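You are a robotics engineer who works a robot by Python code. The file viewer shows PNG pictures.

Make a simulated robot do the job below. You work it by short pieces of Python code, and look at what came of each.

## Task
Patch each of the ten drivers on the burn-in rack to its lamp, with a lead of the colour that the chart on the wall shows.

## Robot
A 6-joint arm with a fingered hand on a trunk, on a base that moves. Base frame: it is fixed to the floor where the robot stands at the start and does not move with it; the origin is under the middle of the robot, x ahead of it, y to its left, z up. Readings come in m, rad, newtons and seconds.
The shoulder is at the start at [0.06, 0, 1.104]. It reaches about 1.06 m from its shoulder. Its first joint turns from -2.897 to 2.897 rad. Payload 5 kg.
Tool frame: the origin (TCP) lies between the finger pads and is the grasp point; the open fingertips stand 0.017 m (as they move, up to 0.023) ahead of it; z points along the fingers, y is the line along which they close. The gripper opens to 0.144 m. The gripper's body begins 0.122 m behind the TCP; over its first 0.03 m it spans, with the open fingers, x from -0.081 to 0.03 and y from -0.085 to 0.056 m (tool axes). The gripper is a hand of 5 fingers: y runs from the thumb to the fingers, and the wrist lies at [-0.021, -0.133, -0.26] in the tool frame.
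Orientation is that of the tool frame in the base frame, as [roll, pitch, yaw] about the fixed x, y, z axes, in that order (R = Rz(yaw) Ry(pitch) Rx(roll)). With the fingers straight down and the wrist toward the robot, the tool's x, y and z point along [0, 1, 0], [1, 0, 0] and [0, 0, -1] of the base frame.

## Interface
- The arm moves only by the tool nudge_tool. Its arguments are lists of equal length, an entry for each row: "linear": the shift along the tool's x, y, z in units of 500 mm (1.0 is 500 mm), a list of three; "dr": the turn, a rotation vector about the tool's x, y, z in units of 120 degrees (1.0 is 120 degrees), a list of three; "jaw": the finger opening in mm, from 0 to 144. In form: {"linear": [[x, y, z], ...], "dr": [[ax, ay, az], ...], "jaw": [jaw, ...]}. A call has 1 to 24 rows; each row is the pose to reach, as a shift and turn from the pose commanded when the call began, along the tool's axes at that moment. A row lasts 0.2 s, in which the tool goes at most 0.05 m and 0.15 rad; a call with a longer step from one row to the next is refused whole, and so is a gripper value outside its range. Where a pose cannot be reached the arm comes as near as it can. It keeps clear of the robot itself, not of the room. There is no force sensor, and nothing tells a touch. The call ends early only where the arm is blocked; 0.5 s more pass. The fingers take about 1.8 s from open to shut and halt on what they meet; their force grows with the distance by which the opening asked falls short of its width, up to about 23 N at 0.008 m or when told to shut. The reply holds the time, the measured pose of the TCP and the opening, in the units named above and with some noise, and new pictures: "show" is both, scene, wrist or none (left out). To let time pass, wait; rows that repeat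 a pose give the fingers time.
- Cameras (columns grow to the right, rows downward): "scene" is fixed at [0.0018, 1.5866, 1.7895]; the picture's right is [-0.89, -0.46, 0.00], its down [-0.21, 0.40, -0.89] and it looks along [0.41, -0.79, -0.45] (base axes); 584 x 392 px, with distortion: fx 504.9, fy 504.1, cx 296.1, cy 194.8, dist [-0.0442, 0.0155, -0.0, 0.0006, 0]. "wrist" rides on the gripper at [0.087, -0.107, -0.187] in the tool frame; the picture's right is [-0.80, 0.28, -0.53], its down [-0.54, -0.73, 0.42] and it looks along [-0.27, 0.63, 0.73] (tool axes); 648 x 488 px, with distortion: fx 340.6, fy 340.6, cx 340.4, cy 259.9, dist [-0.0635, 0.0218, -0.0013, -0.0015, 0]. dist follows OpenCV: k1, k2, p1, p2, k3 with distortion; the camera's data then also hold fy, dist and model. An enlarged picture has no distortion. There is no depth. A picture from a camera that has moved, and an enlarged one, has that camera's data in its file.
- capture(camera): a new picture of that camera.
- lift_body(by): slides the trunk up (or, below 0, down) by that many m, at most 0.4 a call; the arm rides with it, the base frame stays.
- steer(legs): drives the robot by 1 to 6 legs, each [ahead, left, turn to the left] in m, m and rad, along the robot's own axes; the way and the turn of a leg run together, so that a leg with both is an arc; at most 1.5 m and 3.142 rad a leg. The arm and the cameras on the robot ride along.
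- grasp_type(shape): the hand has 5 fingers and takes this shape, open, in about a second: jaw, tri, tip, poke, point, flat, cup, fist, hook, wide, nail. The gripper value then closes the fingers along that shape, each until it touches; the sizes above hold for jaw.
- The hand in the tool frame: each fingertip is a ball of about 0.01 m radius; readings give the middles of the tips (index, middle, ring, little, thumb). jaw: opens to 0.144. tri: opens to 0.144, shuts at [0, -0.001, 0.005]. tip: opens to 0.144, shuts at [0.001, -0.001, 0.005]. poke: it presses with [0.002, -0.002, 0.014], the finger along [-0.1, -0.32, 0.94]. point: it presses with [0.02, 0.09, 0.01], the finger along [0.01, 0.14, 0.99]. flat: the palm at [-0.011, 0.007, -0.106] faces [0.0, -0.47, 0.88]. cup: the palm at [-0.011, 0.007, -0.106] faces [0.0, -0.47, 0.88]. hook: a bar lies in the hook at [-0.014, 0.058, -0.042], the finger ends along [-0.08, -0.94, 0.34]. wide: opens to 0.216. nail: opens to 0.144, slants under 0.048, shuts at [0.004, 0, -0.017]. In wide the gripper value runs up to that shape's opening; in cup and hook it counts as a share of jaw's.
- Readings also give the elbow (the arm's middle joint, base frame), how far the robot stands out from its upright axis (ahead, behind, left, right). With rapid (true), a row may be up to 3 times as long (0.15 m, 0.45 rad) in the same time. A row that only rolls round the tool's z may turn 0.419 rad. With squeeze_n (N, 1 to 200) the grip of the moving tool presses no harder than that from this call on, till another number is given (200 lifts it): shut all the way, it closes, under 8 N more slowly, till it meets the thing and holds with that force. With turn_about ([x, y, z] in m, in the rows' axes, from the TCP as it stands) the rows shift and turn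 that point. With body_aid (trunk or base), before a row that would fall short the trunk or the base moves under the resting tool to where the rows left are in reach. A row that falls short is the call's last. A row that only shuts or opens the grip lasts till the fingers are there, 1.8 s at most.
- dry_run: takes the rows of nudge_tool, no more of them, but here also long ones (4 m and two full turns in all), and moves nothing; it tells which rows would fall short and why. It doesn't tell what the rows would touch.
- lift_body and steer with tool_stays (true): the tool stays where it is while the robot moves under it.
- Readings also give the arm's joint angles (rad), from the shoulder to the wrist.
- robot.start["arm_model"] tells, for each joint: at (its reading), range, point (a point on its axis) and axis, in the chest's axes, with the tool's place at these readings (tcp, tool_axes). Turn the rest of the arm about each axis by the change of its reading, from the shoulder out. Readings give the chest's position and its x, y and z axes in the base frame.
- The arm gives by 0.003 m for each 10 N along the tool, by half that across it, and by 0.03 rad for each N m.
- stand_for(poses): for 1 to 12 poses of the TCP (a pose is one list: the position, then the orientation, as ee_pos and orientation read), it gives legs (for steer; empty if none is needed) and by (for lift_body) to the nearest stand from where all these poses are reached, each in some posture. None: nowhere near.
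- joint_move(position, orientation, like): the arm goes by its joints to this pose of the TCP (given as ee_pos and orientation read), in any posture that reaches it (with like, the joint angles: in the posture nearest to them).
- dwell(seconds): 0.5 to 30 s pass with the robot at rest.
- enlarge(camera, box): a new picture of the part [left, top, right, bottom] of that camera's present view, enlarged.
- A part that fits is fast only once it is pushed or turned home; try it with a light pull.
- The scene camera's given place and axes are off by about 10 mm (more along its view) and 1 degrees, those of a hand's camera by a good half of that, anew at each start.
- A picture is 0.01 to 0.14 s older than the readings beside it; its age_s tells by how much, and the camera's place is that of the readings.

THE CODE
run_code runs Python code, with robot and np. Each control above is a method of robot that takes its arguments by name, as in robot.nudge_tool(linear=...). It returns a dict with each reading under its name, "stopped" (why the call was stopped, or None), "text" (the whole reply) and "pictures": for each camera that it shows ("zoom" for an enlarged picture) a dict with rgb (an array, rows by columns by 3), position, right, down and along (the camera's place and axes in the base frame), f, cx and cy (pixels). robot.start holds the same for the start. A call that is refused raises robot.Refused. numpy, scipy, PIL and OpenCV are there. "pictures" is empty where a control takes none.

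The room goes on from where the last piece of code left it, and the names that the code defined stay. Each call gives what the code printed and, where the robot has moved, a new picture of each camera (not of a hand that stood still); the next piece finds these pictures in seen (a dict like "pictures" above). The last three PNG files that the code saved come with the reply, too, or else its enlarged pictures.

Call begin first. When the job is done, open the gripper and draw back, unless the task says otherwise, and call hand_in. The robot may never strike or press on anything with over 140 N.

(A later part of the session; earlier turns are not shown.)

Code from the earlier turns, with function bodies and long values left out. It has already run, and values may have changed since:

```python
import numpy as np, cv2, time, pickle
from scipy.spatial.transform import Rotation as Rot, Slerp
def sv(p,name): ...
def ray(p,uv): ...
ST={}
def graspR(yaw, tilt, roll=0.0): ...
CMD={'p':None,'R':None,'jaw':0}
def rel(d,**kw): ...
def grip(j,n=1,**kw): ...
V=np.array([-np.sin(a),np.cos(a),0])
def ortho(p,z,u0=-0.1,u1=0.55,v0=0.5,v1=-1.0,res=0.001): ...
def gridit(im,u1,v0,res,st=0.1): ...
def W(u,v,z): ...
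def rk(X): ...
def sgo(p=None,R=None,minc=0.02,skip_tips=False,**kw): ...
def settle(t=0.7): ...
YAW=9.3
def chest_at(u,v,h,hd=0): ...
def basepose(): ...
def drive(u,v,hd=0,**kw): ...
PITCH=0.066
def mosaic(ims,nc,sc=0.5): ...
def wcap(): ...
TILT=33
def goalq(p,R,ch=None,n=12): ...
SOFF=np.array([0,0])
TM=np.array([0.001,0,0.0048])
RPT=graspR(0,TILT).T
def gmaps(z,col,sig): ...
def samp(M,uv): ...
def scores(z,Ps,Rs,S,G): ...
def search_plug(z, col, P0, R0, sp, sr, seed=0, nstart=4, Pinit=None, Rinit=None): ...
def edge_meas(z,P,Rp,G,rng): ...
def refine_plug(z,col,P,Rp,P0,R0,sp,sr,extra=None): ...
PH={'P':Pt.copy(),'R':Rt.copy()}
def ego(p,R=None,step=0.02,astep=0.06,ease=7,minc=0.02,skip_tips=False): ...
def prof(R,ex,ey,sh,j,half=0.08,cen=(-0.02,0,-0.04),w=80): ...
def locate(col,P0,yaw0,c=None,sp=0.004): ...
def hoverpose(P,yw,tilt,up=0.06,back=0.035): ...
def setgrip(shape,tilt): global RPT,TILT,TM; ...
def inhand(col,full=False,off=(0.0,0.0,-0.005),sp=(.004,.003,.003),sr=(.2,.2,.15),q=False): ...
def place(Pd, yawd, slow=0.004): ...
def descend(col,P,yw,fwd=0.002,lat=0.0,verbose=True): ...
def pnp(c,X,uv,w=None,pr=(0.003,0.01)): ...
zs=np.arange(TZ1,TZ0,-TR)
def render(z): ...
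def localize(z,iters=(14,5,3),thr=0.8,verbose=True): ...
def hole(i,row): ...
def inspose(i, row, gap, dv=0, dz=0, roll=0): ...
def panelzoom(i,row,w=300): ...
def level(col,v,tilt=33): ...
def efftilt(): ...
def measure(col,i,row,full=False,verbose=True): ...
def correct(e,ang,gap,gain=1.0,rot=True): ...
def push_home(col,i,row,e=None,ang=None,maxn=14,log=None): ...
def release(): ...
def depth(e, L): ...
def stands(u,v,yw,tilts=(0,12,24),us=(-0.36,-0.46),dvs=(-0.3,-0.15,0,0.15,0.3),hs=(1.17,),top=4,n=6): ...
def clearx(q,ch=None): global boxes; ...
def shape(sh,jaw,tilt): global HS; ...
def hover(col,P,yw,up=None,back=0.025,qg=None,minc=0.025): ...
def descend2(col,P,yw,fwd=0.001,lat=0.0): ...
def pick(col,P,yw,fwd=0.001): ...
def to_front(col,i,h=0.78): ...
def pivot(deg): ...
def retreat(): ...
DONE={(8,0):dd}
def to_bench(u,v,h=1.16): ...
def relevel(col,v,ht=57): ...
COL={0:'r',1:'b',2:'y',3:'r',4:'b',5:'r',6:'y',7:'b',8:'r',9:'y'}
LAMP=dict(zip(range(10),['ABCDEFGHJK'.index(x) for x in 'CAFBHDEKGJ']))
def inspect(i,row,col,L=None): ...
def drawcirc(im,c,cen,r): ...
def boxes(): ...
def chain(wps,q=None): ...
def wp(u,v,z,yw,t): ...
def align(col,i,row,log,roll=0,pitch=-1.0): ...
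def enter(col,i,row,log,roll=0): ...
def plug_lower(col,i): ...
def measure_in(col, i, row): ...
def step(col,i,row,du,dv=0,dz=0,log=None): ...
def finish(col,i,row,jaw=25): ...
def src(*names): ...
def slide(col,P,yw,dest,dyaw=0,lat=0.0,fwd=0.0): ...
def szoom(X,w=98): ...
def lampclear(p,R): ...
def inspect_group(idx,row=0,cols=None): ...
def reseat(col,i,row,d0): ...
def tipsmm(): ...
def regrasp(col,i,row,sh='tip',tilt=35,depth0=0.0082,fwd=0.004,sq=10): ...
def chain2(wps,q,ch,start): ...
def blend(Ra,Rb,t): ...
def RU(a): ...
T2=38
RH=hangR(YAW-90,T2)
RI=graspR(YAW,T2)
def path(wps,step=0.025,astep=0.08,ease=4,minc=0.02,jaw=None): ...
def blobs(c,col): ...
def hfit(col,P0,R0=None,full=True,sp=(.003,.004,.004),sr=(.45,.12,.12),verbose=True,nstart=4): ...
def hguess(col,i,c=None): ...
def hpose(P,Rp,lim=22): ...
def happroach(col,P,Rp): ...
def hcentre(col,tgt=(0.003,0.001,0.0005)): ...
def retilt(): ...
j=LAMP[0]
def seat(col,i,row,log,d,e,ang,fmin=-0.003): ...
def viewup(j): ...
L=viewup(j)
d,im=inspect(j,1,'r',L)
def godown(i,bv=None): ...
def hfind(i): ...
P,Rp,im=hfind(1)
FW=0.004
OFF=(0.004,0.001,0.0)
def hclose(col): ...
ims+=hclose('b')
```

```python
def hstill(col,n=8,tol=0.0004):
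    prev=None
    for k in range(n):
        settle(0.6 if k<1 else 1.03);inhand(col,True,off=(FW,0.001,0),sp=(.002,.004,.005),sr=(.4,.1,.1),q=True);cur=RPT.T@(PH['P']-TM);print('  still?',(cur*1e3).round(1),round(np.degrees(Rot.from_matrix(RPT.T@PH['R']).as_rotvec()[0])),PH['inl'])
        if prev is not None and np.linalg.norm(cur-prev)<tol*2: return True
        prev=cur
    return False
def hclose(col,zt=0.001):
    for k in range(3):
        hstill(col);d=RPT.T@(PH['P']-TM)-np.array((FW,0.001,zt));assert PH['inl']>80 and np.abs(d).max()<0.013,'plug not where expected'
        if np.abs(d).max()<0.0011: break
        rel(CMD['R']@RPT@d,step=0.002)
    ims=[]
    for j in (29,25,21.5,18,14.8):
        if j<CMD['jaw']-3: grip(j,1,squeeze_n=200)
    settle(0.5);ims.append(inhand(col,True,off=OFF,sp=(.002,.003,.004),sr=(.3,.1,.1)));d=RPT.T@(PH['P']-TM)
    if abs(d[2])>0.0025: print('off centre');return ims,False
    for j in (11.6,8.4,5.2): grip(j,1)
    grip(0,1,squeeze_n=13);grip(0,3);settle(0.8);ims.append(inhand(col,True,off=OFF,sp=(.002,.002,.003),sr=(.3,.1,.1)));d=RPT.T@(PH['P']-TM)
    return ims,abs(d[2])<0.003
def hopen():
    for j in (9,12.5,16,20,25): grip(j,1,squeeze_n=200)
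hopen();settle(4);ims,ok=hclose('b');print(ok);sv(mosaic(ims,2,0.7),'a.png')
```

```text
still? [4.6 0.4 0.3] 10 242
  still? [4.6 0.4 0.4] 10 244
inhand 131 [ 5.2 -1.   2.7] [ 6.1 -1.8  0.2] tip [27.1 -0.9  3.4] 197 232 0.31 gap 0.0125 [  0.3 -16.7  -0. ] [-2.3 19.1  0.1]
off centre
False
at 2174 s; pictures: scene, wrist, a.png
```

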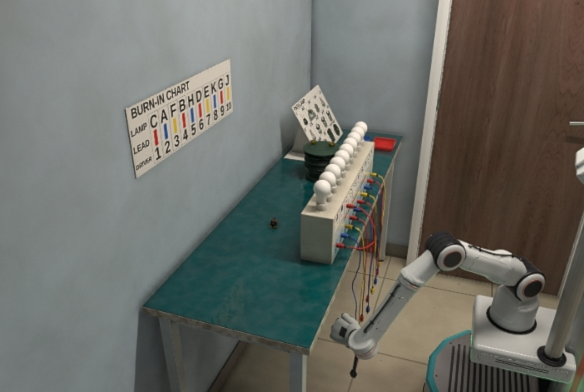

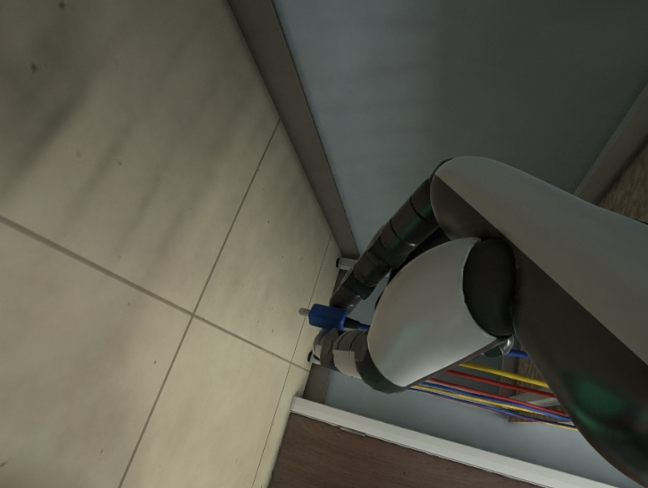

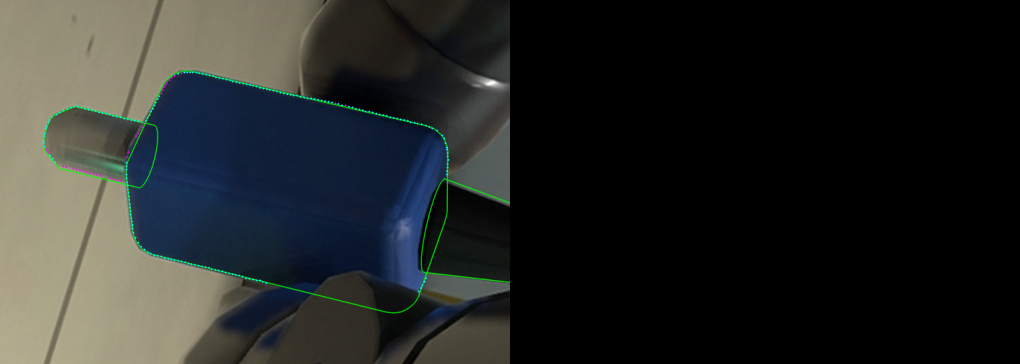

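```python
def hfinal(col):
    for j in (11.6,8.4,5.2): grip(j,1,squeeze_n=200)
    grip(0,1,squeeze_n=13);grip(0,3);settle(0.8);im=inhand(col,True,off=OFF,sp=(.002,.002,.003),sr=(.3,.1,.1));d=RPT.T@(PH['P']-TM)
    return im,abs(d[2])<0.003
settle(2);hstill('b');d=RPT.T@(PH['P']-TM)
if abs(d[2])<0.0022: im,ok=hfinal('b');print(ok);sv(im,'a.png')
```

```text
still? [ 4.8 -0.9  1.9] 8 194
  still? [ 4.8 -0.9  1.9] 8 195
inhand 122 [ 4.8 -0.1  2.5] [2.9 0.2 4.4] tip [26.6  1.6  2.4] 190 215 0.3 gap 0.0092 [  0.9 -12.6  -0.2] [-2.8 15.3  0.7]
True
at 2182 s; pictures: scene, wrist, a.png
```

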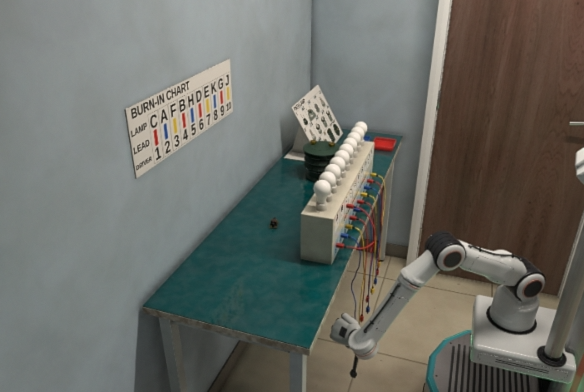

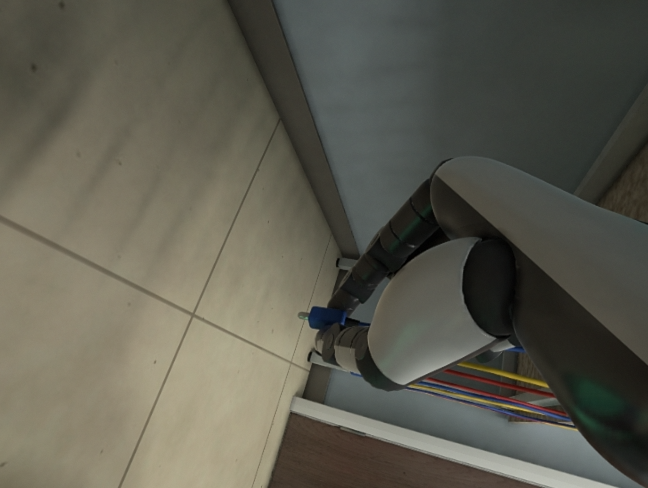

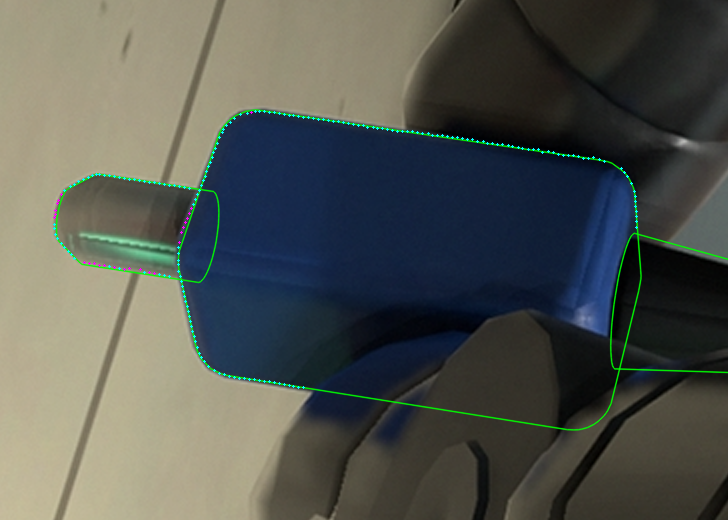

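```python
def carry(i):
    v0=-PITCH*i;vl=-PITCH*LAMP[i];col=COL[i];z0=rk(CMD['p'])[2]
    path([(W(-0.13,v0+0.08,z0+0.095),RU(15)@RH),(W(-0.185,v0+0.12,0.66),blend(RU(30)@RH,RI,0.35))],step=0.02,ease=4);settle(0.5);zA=szoom(W(-0.1,v0,0.75),150)
    path([(W(-0.185,(v0+vl)/2+0.08,0.86),blend(RU(30)@RH,RI,0.85)),(W(-0.12,vl+0.01,0.96),RI)],step=0.02,ease=4);settle(0.5);b=inhand(col,off=OFF);zB=szoom(W(-0.1,v0,0.83),150)
    retilt();print('eff',TILT);return [zA,zB,b]
ims=carry(1);sv(mosaic(ims,2,1),'a.png')
```

```text
inhand 121 [4.4 0.5 3.9] [ 4.1 -0.3  5. ] tip [26.3  2.4  4.1] 210 213 0.21 gap 0.0091 [  0.9 -12.6  -0.2] [-2.8 15.3  0.7]
eff 37.47601091300575
at 2192 s; pictures: scene, wrist, a.png
```

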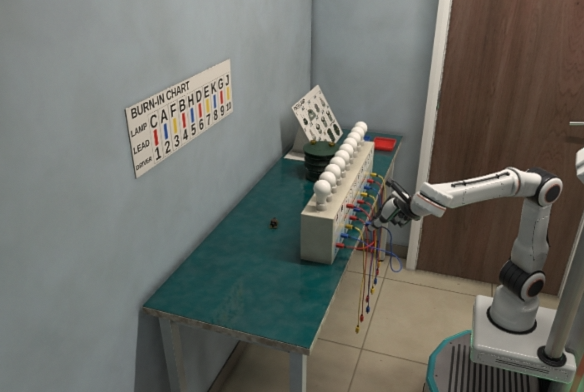

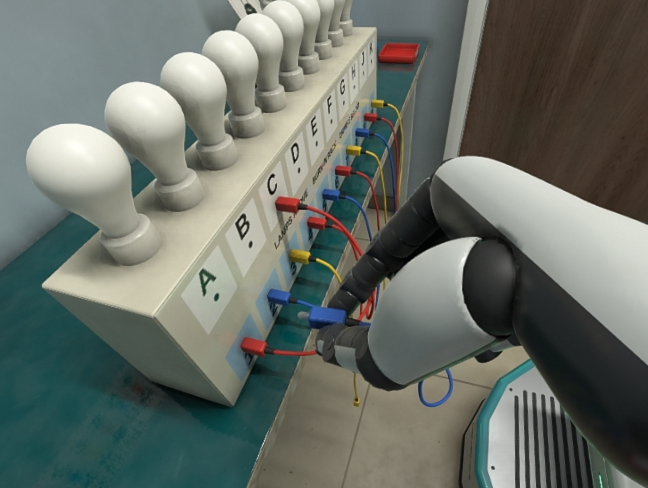

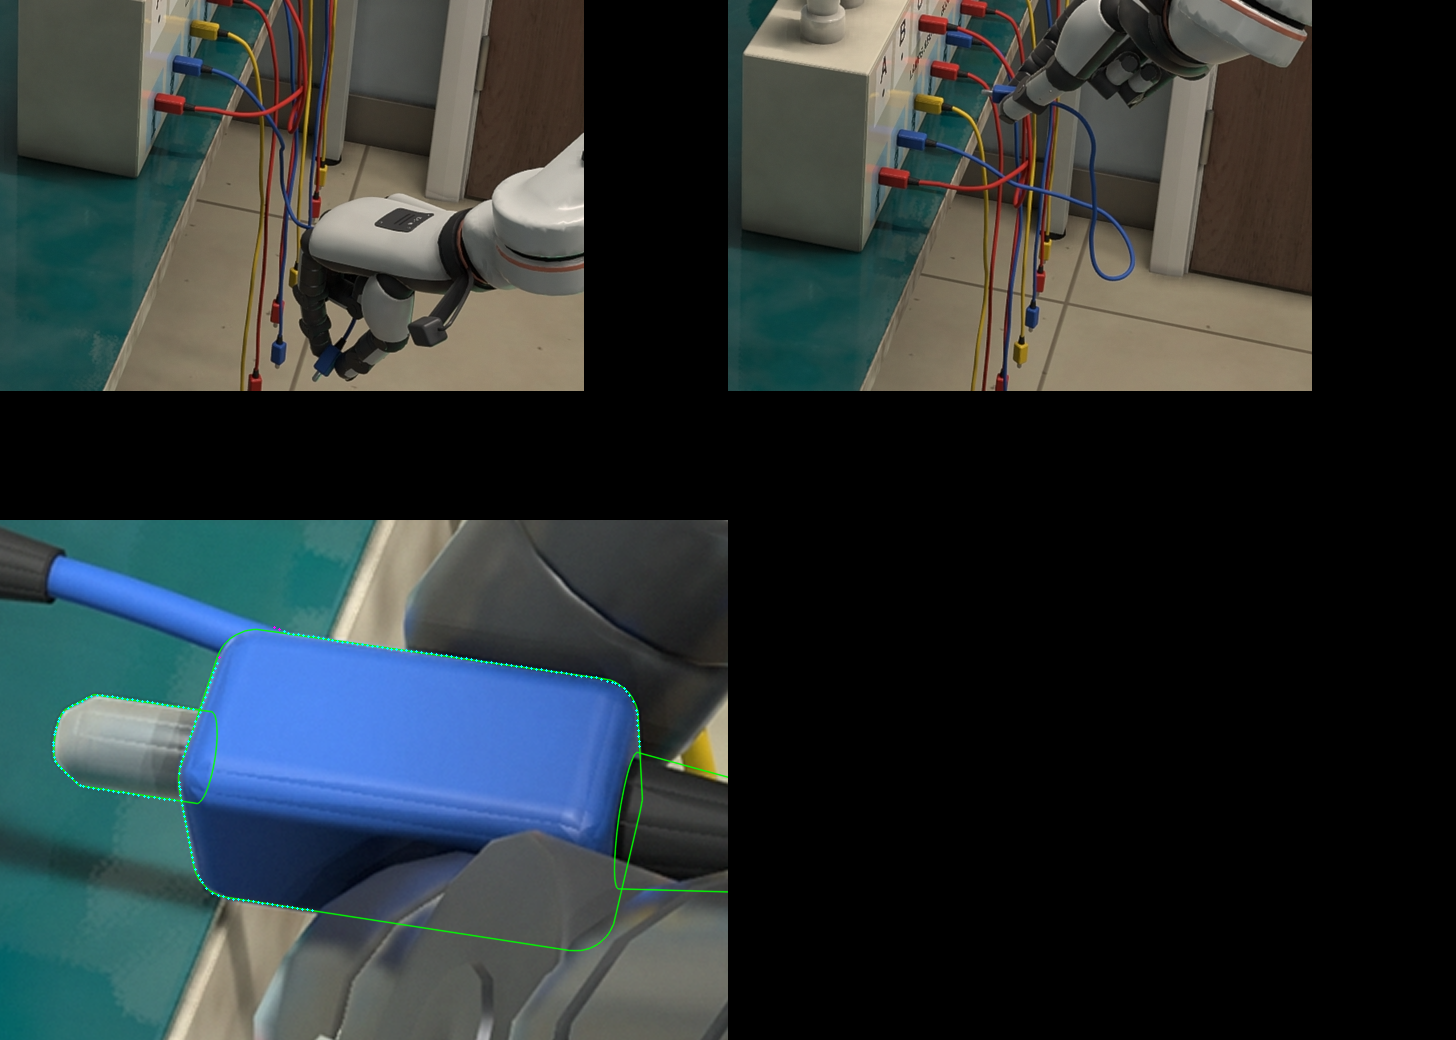

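```python
def plug_upper(i):
    col=COL[i];j=LAMP[i];log=[];retilt();d,e,ang=enter(col,j,1,log);PH['log']=log
    if d<0.0009: sv(mosaic(log,2,0.8),'a.png');print('not entered');return False
    if ang[1]>3: d,e,ang=step(col,j,1,0.0005,0,0.02*np.radians(ang[1]-1),log)
    ok=seat(col,j,1,log,d,e,ang);ims=[log[0],log[-1]]
    if ok:
        dd,zi=finish(col,j,1,23);retreat();L=viewup(j);d,im=inspect(j,1,col,L);DONE[(j,1)]=d;ims.append(im)
    sv(mosaic(ims,3,0.8),'a.png');return ok
print(plug_upper(1))
```

```text
tip-hole (u,v,z) mm [-11.41   0.49  -1.57] yaw,pitch [-0.9 -2.4] eff tilt 39.1 inl 171 loc 24
tip-hole (u,v,z) mm [-4.09 -0.73 -0.45] yaw,pitch [-1.4 -1.4] eff tilt 39.0 inl 171 loc 22
tip-hole (u,v,z) mm [-3.02 -0.52  0.81] yaw,pitch [-1.3 -1.3] eff tilt 38.9 inl 177 loc 25
  depth 1.88 raw [ 1.9 -0.1 -0.5] yaw,pitch [-1.4 -1.2] in hand [ 4.1 -0.4  2.7] cmd-true [-1.4 -0.5  0.7] 178 17
  depth 2.14 raw [2.1 0.5 0.4] yaw,pitch [-0.6 -1.7] in hand [ 4.  -0.3  2.6] cmd-true [ 0.2 -1.1 -0.7] 175 17
  depth 3.30 raw [3.1 0.6 0.3] yaw,pitch [-0.3  0.9] in hand [ 4.  -0.9  1.8] cmd-true [ 0.4 -1.4 -0.2] 170 13
  depth 4.01 raw [3.8 0.7 0.8] yaw,pitch [1.7 3.3] in hand [ 4.  -0.9  1.9] cmd-true [ 0.9 -0.6  0.7] 155 14
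  depth 3.85 raw [3.6 1.  0.6] yaw,pitch [-3.1 -2.5] in hand [ 3.6 -0.8  2.6] cmd-true [ 2.  -1.7  0.1] 129 13
  depth 6.21 raw [6.1 0.6 0.3] yaw,pitch [-0.1  0.3] in hand [ 4.1 -0.8  1.9] cmd-true [ 1.5 -1.7  0. ] 161 17
  depth 7.22 raw [6.9 1.  0.9] yaw,pitch [0.2 0.2] in hand [ 4.1 -1.4  1.5] cmd-true [ 1.7 -2.3 -0.5] 131 11
  depth 8.53 raw [8.3 1.2 1. ] yaw,pitch [-0.3 -0.7] in hand [ 3.8 -1.5  1.5] cmd-true [ 1.4 -2.4 -0.7] 120 14
  depth 8.61 raw [8.3 1.  0.8] yaw,pitch [0.3 0.2] in hand [ 3.8 -1.4  1.6] cmd-true [ 2.4 -2.2 -0.5] 136 13
  depth 8.42 raw [8.3 0.6 0.4] yaw,pitch [-0.2 -1. ] in hand [ 2.3 -0.2  3.2] cmd-true [-2.1 -1.   0.8] 197 16
released depth 8.42
socket 0 1 b tip [ 8.56 -0.03 -0.82] [ 2.4  2.  -0.5] 185 loc 30
True
at 2220 s; pictures: scene, wrist, a.png
```

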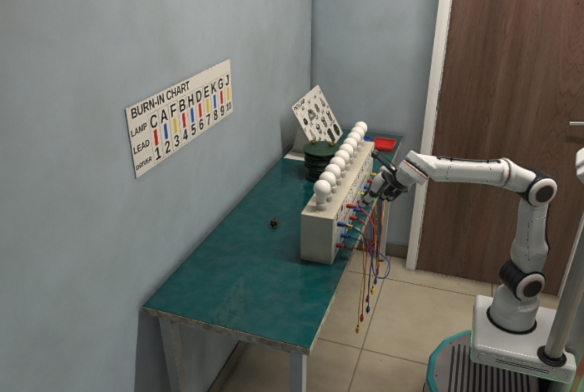

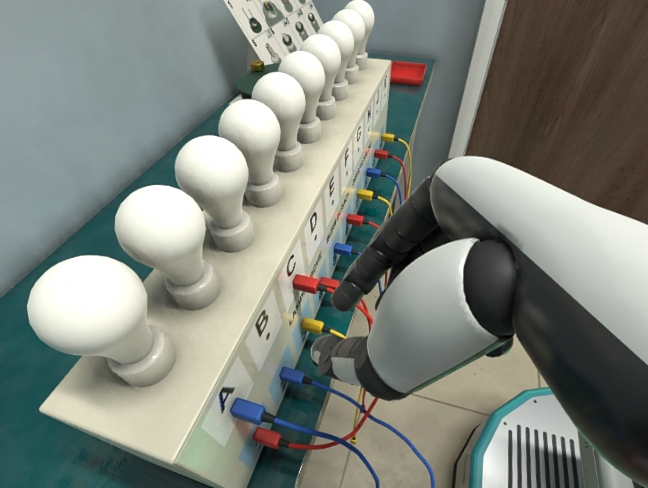

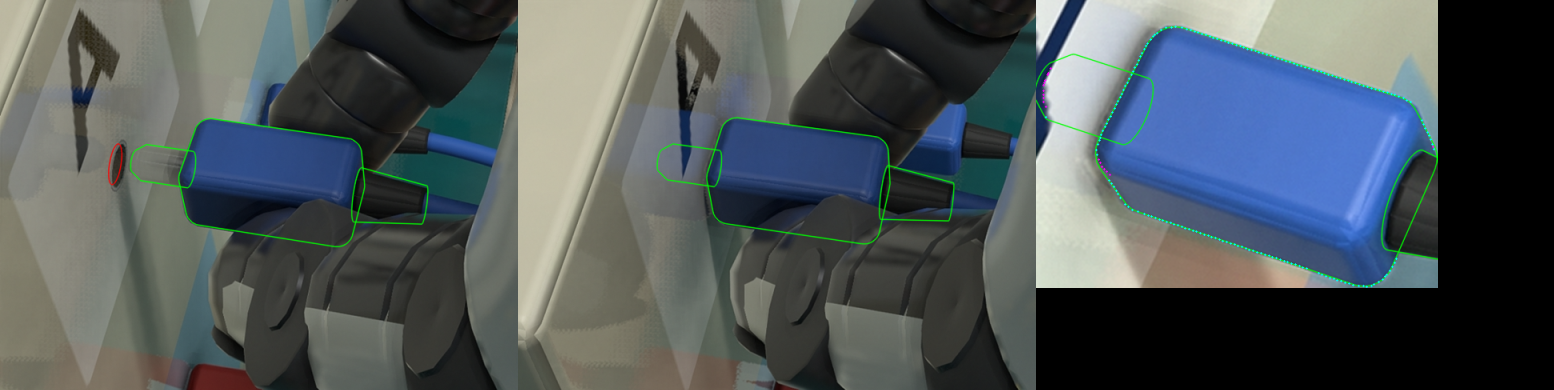

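```python
sgo(W(-0.2,-0.2,1.08),graspR(YAW,20));settle();c=wcap()
im=gridit(ortho(c,0.78,-0.35,0.05,0.15,-0.4,0.0006),0.05,0.15,0.0006,0.05);sv(im,'a.png');z=szoom(W(-0.1,-0.05,0.8),130);sv(z,'b.png')
```

```text
at 2223 s; pictures: scene, wrist, a.png, b.png
```

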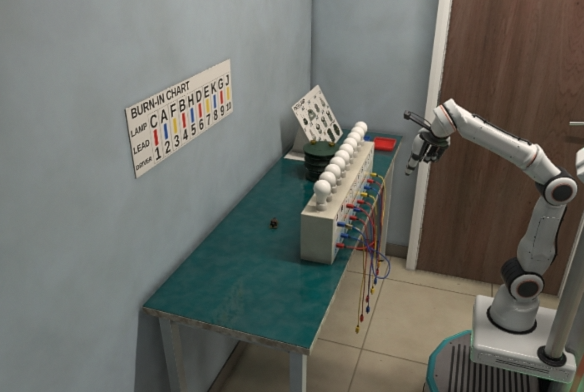

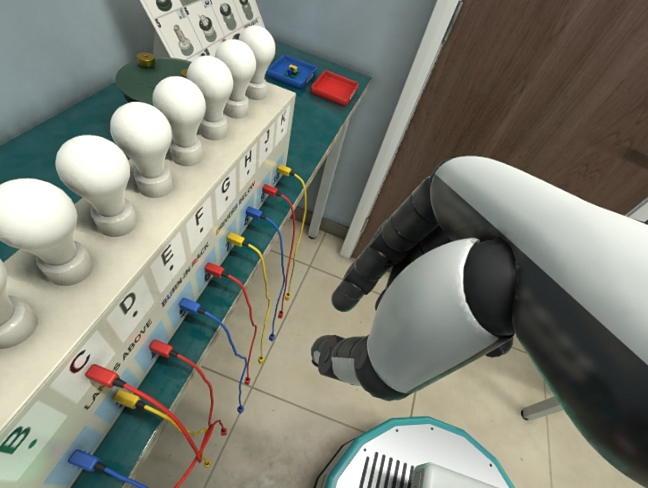

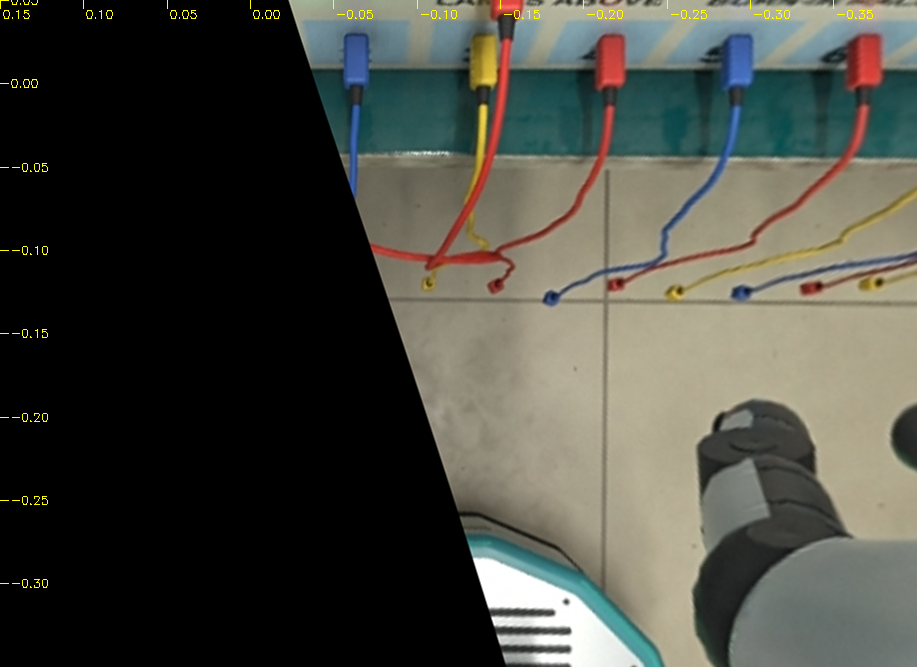

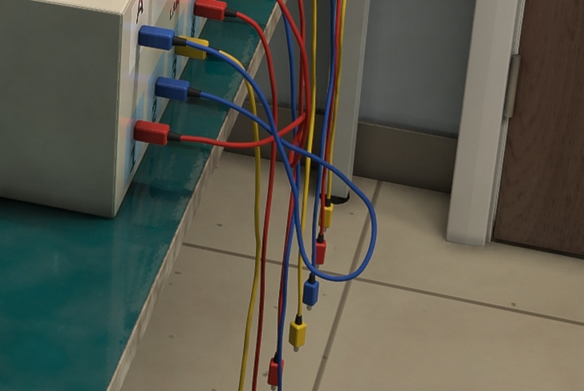

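```python
sgo(W(-0.2,-0.03,1.08),graspR(YAW,20));settle();c=wcap();sv(c,'a.png')
zs=szoom(W(-0.1,-0.05,0.8),130)
for uv in [(375,225),(340,278)]:
    print([ (rk(o+d*(((W(0,v,0)-o)@V)/(d@V)))).round(3) for v in(0.0,-0.05) for o,d in [ray(zs,np.array(uv)-SOFF*584/130)]])
for bv in (-0.34,-0.45):
  for h in (0.68,0.75):
    ch=chest_at(-0.69,bv,h);v0=-0.132;print('bv',bv,'h',h)
    p=W(-0.085,v0,0.385);s=goalq(p,RH,ch)
    chain2([(p,RH),(W(-0.18,v0+0.04,0.45),RU(10)@RH),(W(-0.25,v0+0.06,0.58),blend(RU(30)@RH,RI,0.4)),(W(-0.25,v0+0.03,0.75),blend(RU(30)@RH,RI,0.8)),(W(-0.2,v0-0.05,0.92),RI),(W(-0.12,-0.33,0.96),RI)],s[0],ch,(p+V*0.01,RH))
```

```text
Traceback (most recent call last):
  File "code172", line 1, in <module>
    sgo(W(-0.2,-0.03,1.08),graspR(YAW,20));settle();c=wcap();sv(c,'a.png')
    ~~~^^^^^^^^^^^^^^^^^^^^^^^^^^^^^^^^^^^
AssertionError: {'q': array([-0.6861,  0.0187,  0.    ,  1.1036, -2.1225,  2.8623,  0.671 ]), 'err': 0.005, 'jump': 0.1, 'margin': 0.0, 'clear': (0.2087, 'rack', 0)}
at 2223 s; pictures: none, as the robot has not moved
```

```python
sgo(W(-0.2,-0.04,1.05),graspR(YAW+15,30));settle();c=wcap();sv(c,'a.png')
zs=szoom(W(-0.1,-0.05,0.8),130)
for uv in [(375,225),(340,278)]:
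    print([ (rk(o+d*(((W(0,v,0)-o)@V)/(d@V)))).round(3) for v in(0.0,-0.05) for o,d in [ray(zs,np.array(uv)-SOFF*584/130)]])
for bv in (-0.34,-0.45):
  for h in (0.68,0.75):
    ch=chest_at(-0.69,bv,h);v0=-0.132;print('bv',bv,'h',h)
    p=W(-0.085,v0,0.385);s=goalq(p,RH,ch)
    chain2([(p,RH),(W(-0.18,v0+0.04,0.45),RU(10)@RH),(W(-0.25,v0+0.06,0.58),blend(RU(30)@RH,RI,0.4)),(W(-0.25,v0+0.03,0.75),blend(RU(30)@RH,RI,0.8)),(W(-0.2,v0-0.05,0.92),RI),(W(-0.12,-0.33,0.96),RI)],s[0],ch,(p+V*0.01,RH))
```

```text
[array([-0.172,  0.   ,  0.822]), array([-0.167, -0.05 ,  0.788])]
[array([-0.15 ,  0.   ,  0.768]), array([-0.144, -0.05 ,  0.732])]
bv -0.34 h 0.68
[-0.09 -0.13  0.38] [-0.77  0.9   1.62 -1.63  1.38  0.92] err 0.0 jump 0.0 mg 0.95 (0.1762, 'table', 34) det 1.65
[-0.18 -0.09  0.45] [-0.91  0.59  1.88 -1.47  1.33  1.02] err 0.0 jump 0.05 mg 0.68 (0.164, 'table', 9) det 1.47
[-0.25 -0.07  0.58] [-1.03  0.08  2.16 -1.35  1.4   1.76] err 0.0 jump 0.05 mg 0.4 (0.1491, 'table', 12) det 1.12
[-0.25 -0.1   0.75] [-1.05 -0.1   1.98 -1.48  1.93  1.97] err 0.0 jump 0.04 mg 0.35 (0.1609, 'table', 2) det 1.1
[-0.2  -0.18  0.92] [-0.85 -0.16  1.64 -1.67  2.19  1.75] err 0.0 jump 0.04 mg 0.28 (0.1674, 'table', 0) det 0.92
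[-0.12 -0.33  0.96] [-0.4  -0.2   1.58 -1.4   1.79  1.6 ] err 0.0 jump 0.05 mg 0.24 (0.1133, 'rack', 0) det 1.03
bv -0.34 h 0.75
[-0.09 -0.13  0.38] [-0.77  1.05  1.54 -1.66  1.35  1.02] err 0.0 jump 0.0 mg 1.01 (0.1705, 'table', 33) det 1.62
[-0.18 -0.09  0.45] [-0.91  0.74  1.85 -1.5   1.26  1.17] err 0.0 jump 0.05 mg 0.71 (0.164, 'table', 9) det 1.45
[-0.25 -0.07  0.58] [-1.03  0.21  2.21 -1.38  1.28  1.97] err 0.0 jump 0.05 mg 0.36 (0.1491, 'table', 12) det 1.06
[-0.25 -0.1   0.75] [-1.05 -0.04  2.09 -1.41  1.77  2.18] err 0.0 jump 0.04 mg 0.36 (0.1609, 'table', 2) det 1.12
[-0.2  -0.18  0.92] [-0.85 -0.18  1.83 -1.55  2.03  1.98] err 0.0 jump 0.04 mg 0.27 (0.1674, 'table', 0) det 1.03
[-0.12 -0.33  0.96] [-0.4  -0.24  1.79 -1.36  1.64  1.8 ] err 0.0 jump 0.05 mg 0.2 (0.1133, 'rack', 0) det 1.07
bv -0.45 h 0.68
[-0.09 -0.13  0.38] [-0.89  1.07  1.25 -1.57  1.56  0.71] err 0.0 jump 0.0 mg 0.99 (0.1764, 'table', 17) det 1.68
[-0.18 -0.09  0.45] [-1.02  0.78  1.53 -1.42  1.51  0.85] err 0.0 jump 0.05 mg 1.03 (0.164, 'table', 9) det 1.74
[-0.25 -0.07  0.58] [-1.14  0.32  1.85 -1.34  1.55  1.7 ] err 0.0 jump 0.05 mg 0.72 (0.1491, 'table', 12) det 1.51
[-0.25 -0.1   0.75] [-1.16  0.17  1.67 -1.53  2.08  1.93] err 0.0 jump 0.04 mg 0.62 (0.1609, 'table', 2) det 1.3
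[-0.2  -0.18  0.92] [-1.01  0.09  1.37 -1.81  2.42  1.68] err 0.0 jump 0.04 mg 0.44 (0.1674, 'table', 0) det 0.86
[-0.12 -0.33  0.96] [-0.65 -0.05  1.42 -1.58  2.05  1.63] err 0.0 jump 0.04 mg 0.4 (0.1133, 'rack', 0) det 1.04
bv -0.45 h 0.75
[-0.09 -0.13  0.38] [-0.89  1.22  1.16 -1.57  1.53  0.78] err 0.0 jump 0.0 mg 0.84 (0.1764, 'table', 17) det 1.59
[-0.18 -0.09  0.45] [-1.02  0.91  1.5  -1.42  1.44  0.97] err 0.0 jump 0.06 mg 0.89 (0.164, 'table', 9) det 1.72
[-0.25 -0.07  0.58] [-1.14  0.43  1.89 -1.33  1.43  1.87] err 0.0 jump 0.06 mg 0.68 (0.1491, 'table', 12) det 1.49
[-0.25 -0.1   0.75] [-1.16  0.22  1.78 -1.43  1.92  2.14] err 0.0 jump 0.04 mg 0.67 (0.1609, 'table', 2) det 1.41
[-0.2  -0.18  0.92] [-1.01  0.07  1.57 -1.64  2.22  1.96] err 0.0 jump 0.03 mg 0.52 (0.1674, 'table', 0) det 1.1
[-0.12 -0.33  0.96] [-0.65 -0.09  1.64 -1.49  1.89  1.85] err 0.0 jump 0.04 mg 0.36 (0.1133, 'rack', 0) det 1.17
at 2226 s; pictures: scene, wrist, a.png
```

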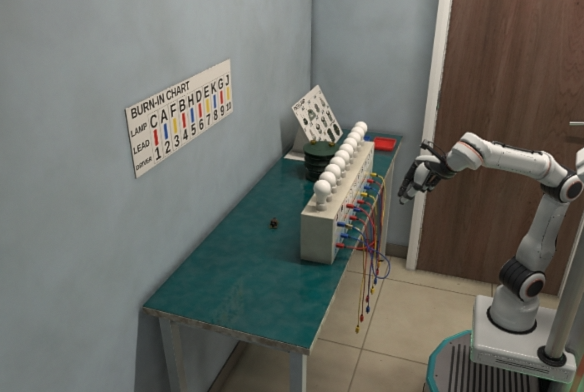

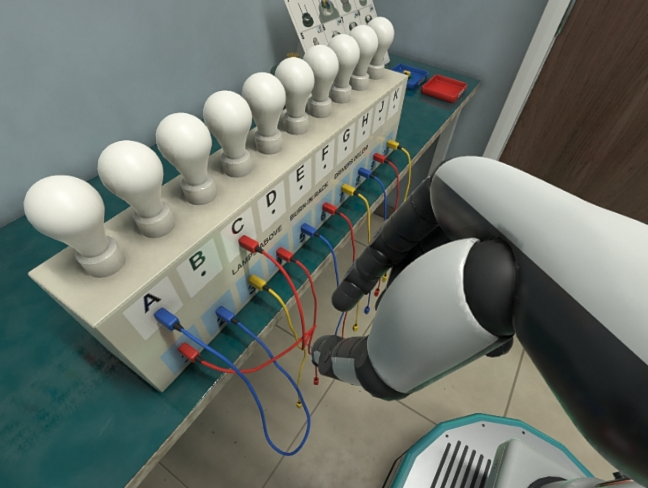

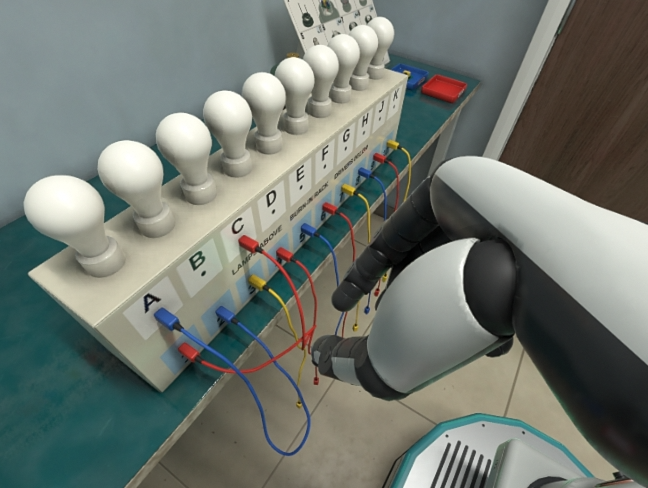

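```python
def godown(i,bv=None):
    v0=-PITCH*i;vl=-PITCH*LAMP[i];bv=max(min(v0-0.2,vl-0.06),-0.75) if bv is None else bv
    sgo(W(-0.15,rk(CMD['p'])[1],max(1.0,rk(CMD['p'])[2])),RI)
    if abs(basepose()[0][1]-bv)>0.04: print(drive(-0.685,bv))
    shape('tip',34,T2)
    path([(W(-0.2,v0+0.0,0.98),RI),(W(-0.255,v0+0.06,0.80),blend(RH,RI,0.85)),(W(-0.255,v0+0.1,0.58),blend(RH,RI,0.35)),(W(-0.19,v0+0.13,0.48),RH),(W(-0.10,v0+0.13,0.48),RH)]);settle();assert not ST['stopped']
def carry(i):
    v0=-PITCH*i;vl=-PITCH*LAMP[i];col=COL[i];z0=rk(CMD['p'])[2]
    path([(W(-0.16,v0+0.04,z0+0.08),RU(10)@RH),(W(-0.24,v0+0.06,max(0.58,z0+0.18)),blend(RU(30)@RH,RI,0.4)),(W(-0.245,v0+0.04,0.75),blend(RU(30)@RH,RI,0.8))],step=0.02,ease=4);settle(0.5);zA=szoom(W(-0.12,v0,0.78),150)
    path([(W(-0.22,v0*0.7+vl*0.3+0.02,0.93),RI),(W(-0.12,vl,0.97),RI)],step=0.02,ease=4);settle(0.5);b=inhand(col,off=OFF);zB=szoom(W(-0.1,(v0+vl)/2,0.85),130)
    retilt();print('eff',TILT);return [zA,zB,b]
def hgrip(col):
    for k in range(3):
        ims,ok=hclose(col,0.0007)
        if ok: return ims,True
        if len(ims)==1:
            settle(1.5);hstill(col);d=RPT.T@(PH['P']-TM)
            if abs(d[2])<0.0022:
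                im,ok=hfinal(col);ims.append(im)
                if ok: return ims,True
        if CMD['jaw']<9: hopen()
        else: grip(20,1);grip(25,1)
        settle(3)
    return ims,False
godown(2);P,Rp,im=hfind(2);ims=[im]+happroach('y',P,Rp)[1:];i2,ok=hgrip('y');print(ok);sv(mosaic(ims+i2,2,0.7),'a.png')
```

```text
(array([-0.6874, -0.3972]), np.float64(0.16723868745010506))
hfit 77 [ -75.5 -125.9  383.3] [ 1.5 -0.4 -2.3] 155 173 t 2241.3
hfit 79 [ -75.5 -125.6  383.4] [ 1.4 -0.5 -2.2] 160 173 t 2241.8
moved 0.0003
hfit 96 [ -75.4 -125.4  384. ] [ 3.1  0.3 -2.4] 201 207 t 2245.4
inhand 160 [4.7 0.8 0. ] [-0.1 -0.4  0.1] tip [26.6  0.8  0.2] 269 270 0.18 gap 0.0348 [ -1.3 -26.2   0.2] [-2.  27.4  0.3]
  still? [4.7 0.8 0. ] 0 266
  still? [4.7 0.8 0.1] 0 266
inhand 121 [ 4.7  0.8 -0. ] [-0.2 -0.6  0.1] tip [26.6  0.8  0.2] 205 206 0.2 gap 0.0138 [  0.3 -18.4  -0.2] [-0.6 19.5 -0.2]
inhand 102 [ 5.3  1.4 -0.6] [ 0.5 -1.1  5.4] tip [27.1  3.4 -0.2] 176 181 0.2 gap 0.0033 [  1.5 -14.   -1. ] [-0.8 15.4 -0.6]
True
at 2258 s; pictures: scene, wrist, a.png
```

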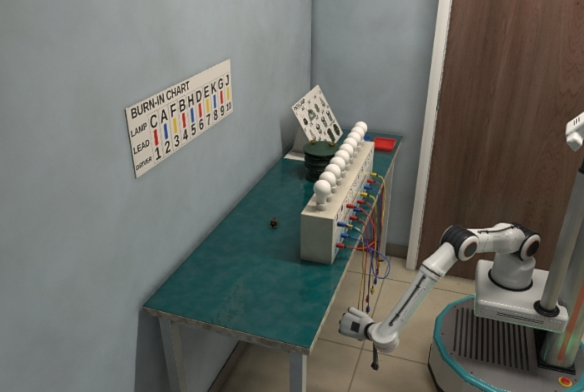

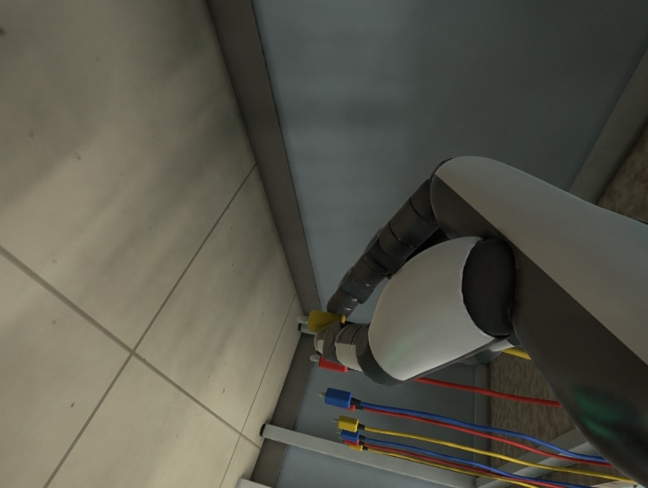

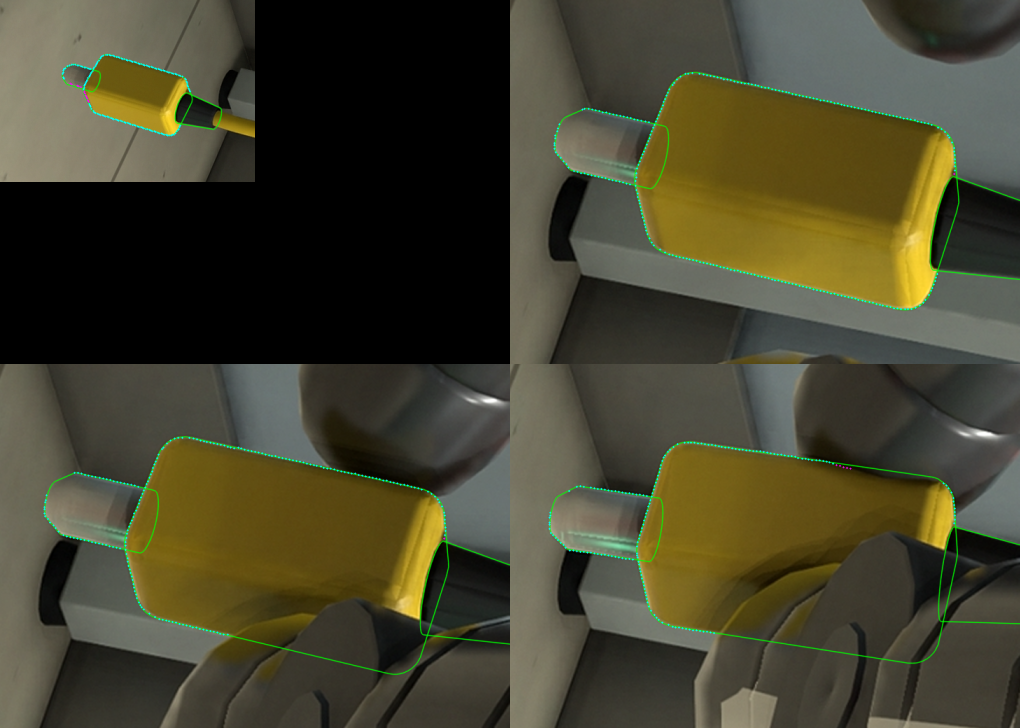

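```python
ims=carry(2);sv(mosaic(ims,2,1),'a.png')
```

```text
inhand 120 [5.6 2.4 1.6] [-0.9 -3.4  3.5] tip [27.4  3.8  2.9] 169 183 0.21 gap 0.0052 [  1.5 -13.5   0.2] [-0.7 15.2  0.3]
eff 34.60393763125908
at 2273 s; pictures: scene, wrist, a.png
```

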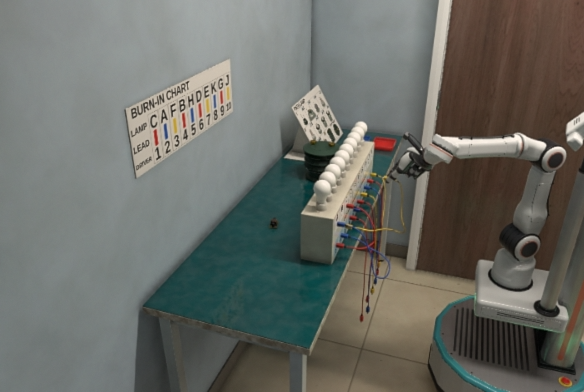

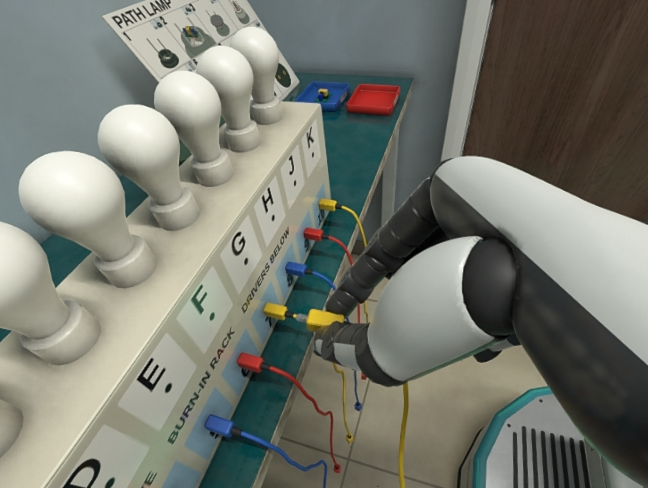

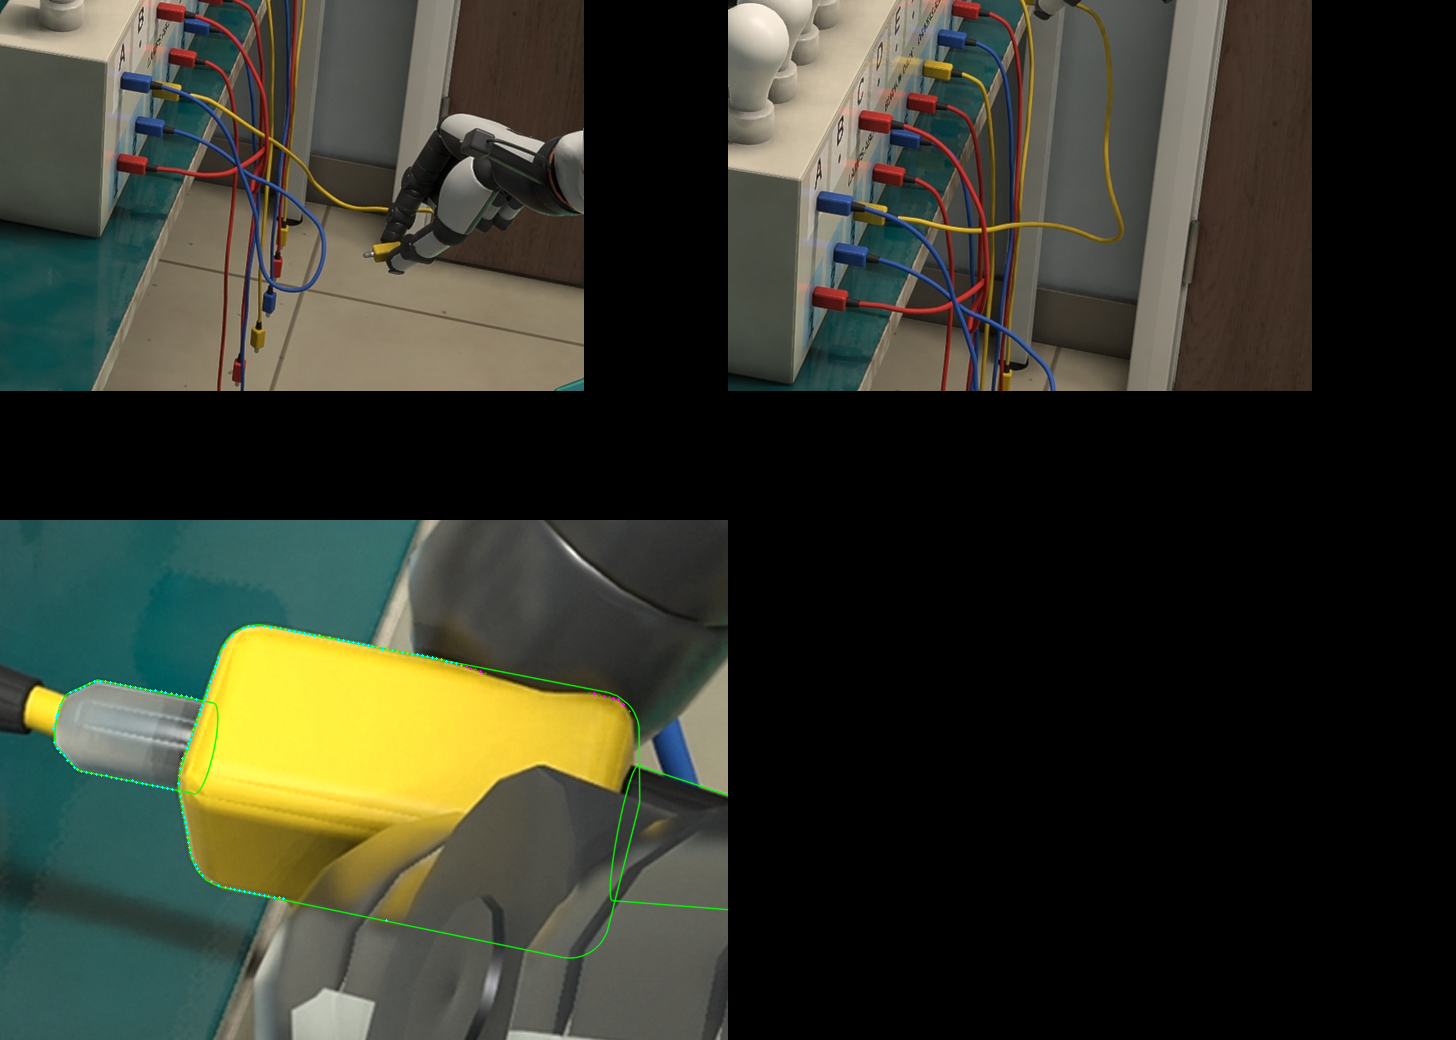

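```python
print(LAMP[2],plug_upper(2))
```

```text
tip-hole (u,v,z) mm [-12.17  -0.56  -2.77] yaw,pitch [-0.4 -1. ] eff tilt 34.7 inl 152 loc 39
tip-hole (u,v,z) mm [-4.99 -1.32 -0.07] yaw,pitch [-0.9 -0.4] eff tilt 34.1 inl 156 loc 38
tip-hole (u,v,z) mm [-3.93 -0.05  1.09] yaw,pitch [-1.  -0.5] eff tilt 34.2 inl 147 loc 39
  depth 1.89 raw [1.9 0.1 0.2] yaw,pitch [-0.4 -0.2] in hand [ 4.9  0.3 -1.6] cmd-true [ 0.8  0.  -0. ] 121 35
  depth 2.92 raw [2.8 0.8 1.5] yaw,pitch [0.1 0.8] in hand [ 4.9  0.  -2. ] cmd-true [ 1.7 -0.   0.1] 125 33
  depth 3.76 raw [3.6 0.4 0.8] yaw,pitch [ 1.3 -1.3] in hand [ 4.4  0.1 -2.1] cmd-true [ 2.4  0.5 -0.6] 125 32
  depth 4.29 raw [4.1 0.6 1.2] yaw,pitch [ 2.2 -2.1] in hand [ 4.1  0.2 -2. ] cmd-true [ 2.8  1.4 -1. ] 120 27
  depth 4.53 raw [4.3 0.7 1.2] yaw,pitch [ 0.8 -0.6] in hand [ 4.3 -0.2 -2. ] cmd-true [ 4.1  1.1 -0.8] 124 26
  depth 4.70 raw [4.4 0.6 1.1] yaw,pitch [ 0.3 -1.3] in hand [ 4.4 -0.3 -2.3] cmd-true [ 5.3  0.9 -1.4] 132 27
  depth 8.32 raw [8.3 0.1 0.4] yaw,pitch [1.  1.6] in hand [ 4.9 -0.3 -2.4] cmd-true [ 3.5  1.1 -0.8] 118 27
  depth 8.56 raw [8.5 0.  0.2] yaw,pitch [1.  2.2] in hand [ 4.8 -0.5 -2.4] cmd-true [ 4.1  1.2 -0.4] 114 27
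  depth 8.43 raw [8.3 0.9 1.7] yaw,pitch [0.6 0.7] in hand [ 2.8 -1.2 -0.5] cmd-true [0.1 0.5 1.1] 190 25
released depth 8.43
socket 5 1 y tip [ 8.69  0.1  -0.17] [ 1.6 -0.2 -0.1] 184 loc 31
5 True
at 2299 s; pictures: scene, wrist, a.png
```

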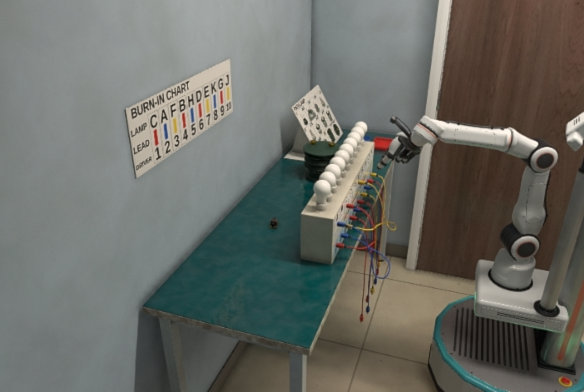

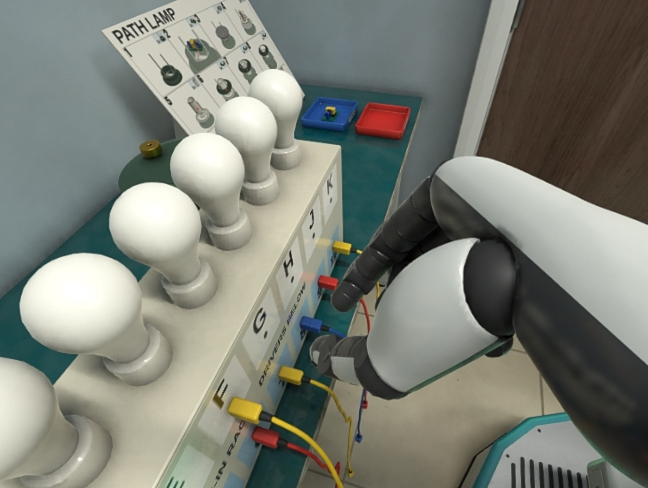

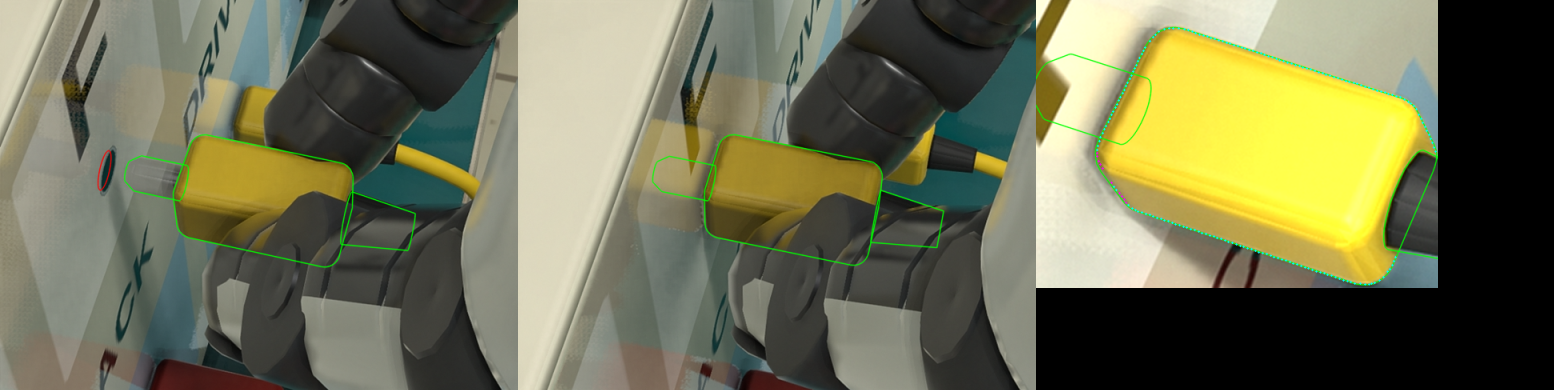

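```python
def fetch(i):
    col=COL[i];godown(i);P,Rp,im=hfind(i);assert abs(rk(P)[1]+PITCH*i)<0.03,'which plug?'
    ims=[im]+happroach(col,P,Rp)[1:];i2,ok=hgrip(col);print('grip',ok);sv(mosaic([ims[0],i2[-1]],2,0.7),'b.png');return ok
if fetch(3): ims=carry(3);sv(mosaic(ims,2,1),'a.png')
```

```text
hfit 89 [ -75.1 -202.   378.2] [-23.6  -0.4   0.1] 157 166 t 2312.2
hfit 91 [ -75.2 -201.7  378.3] [-23.5  -0.3   0. ] 160 168 t 2312.7
moved 0.0003
hfit 111 [ -75.7 -201.3  377.4] [-22.9  -0.8   0.6] 186 193 t 2316.5
inhand 168 [4.3 0.8 2.7] [-1.5  1.  -0.2] tip [26.2  0.7  2.3] 272 279 0.18 gap 0.0314 [ -0.3 -26.4  -1.5] [-1.  28.2  1.3]
  still? [4.3 0.8 2.7] -2 275
  still? [4.4 0.8 2.7] -2 274
  still? [5.3 1.7 0.8] -2 275
  still? [5.3 1.7 0.7] -1 273
  still? [3.2 0.3 0.5] -1 271
  still? [3.2 0.3 0.5] -1 271
inhand 112 [ 3.6 -0.7 -0.7] [-20.3   1.5  -3. ] tip [25.4 -2.  -1.1] 220 220 0.22 gap 0.0151 [ -0.3 -17.4   0.4] [-0.7 19.  -0.4]
inhand 112 [4.  0.2 0.2] [0.3 1.9 3.4] tip [25.9  1.5 -0.5] 183 205 0.3 gap 0.0106 [ -0.5 -13.6   1.3] [-1.6 13.9  1.2]
grip True
inhand 123 [3.9 0.5 0.9] [ 1.9 -0.   4. ] tip [25.7  2.1  1. ] 170 203 0.32 gap 0.0107 [ -0.5 -13.6   1.3] [-1.6 13.9  1.2]
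eff 37.8914314678055
at 2347 s; pictures: scene, wrist, b.png, a.png
```

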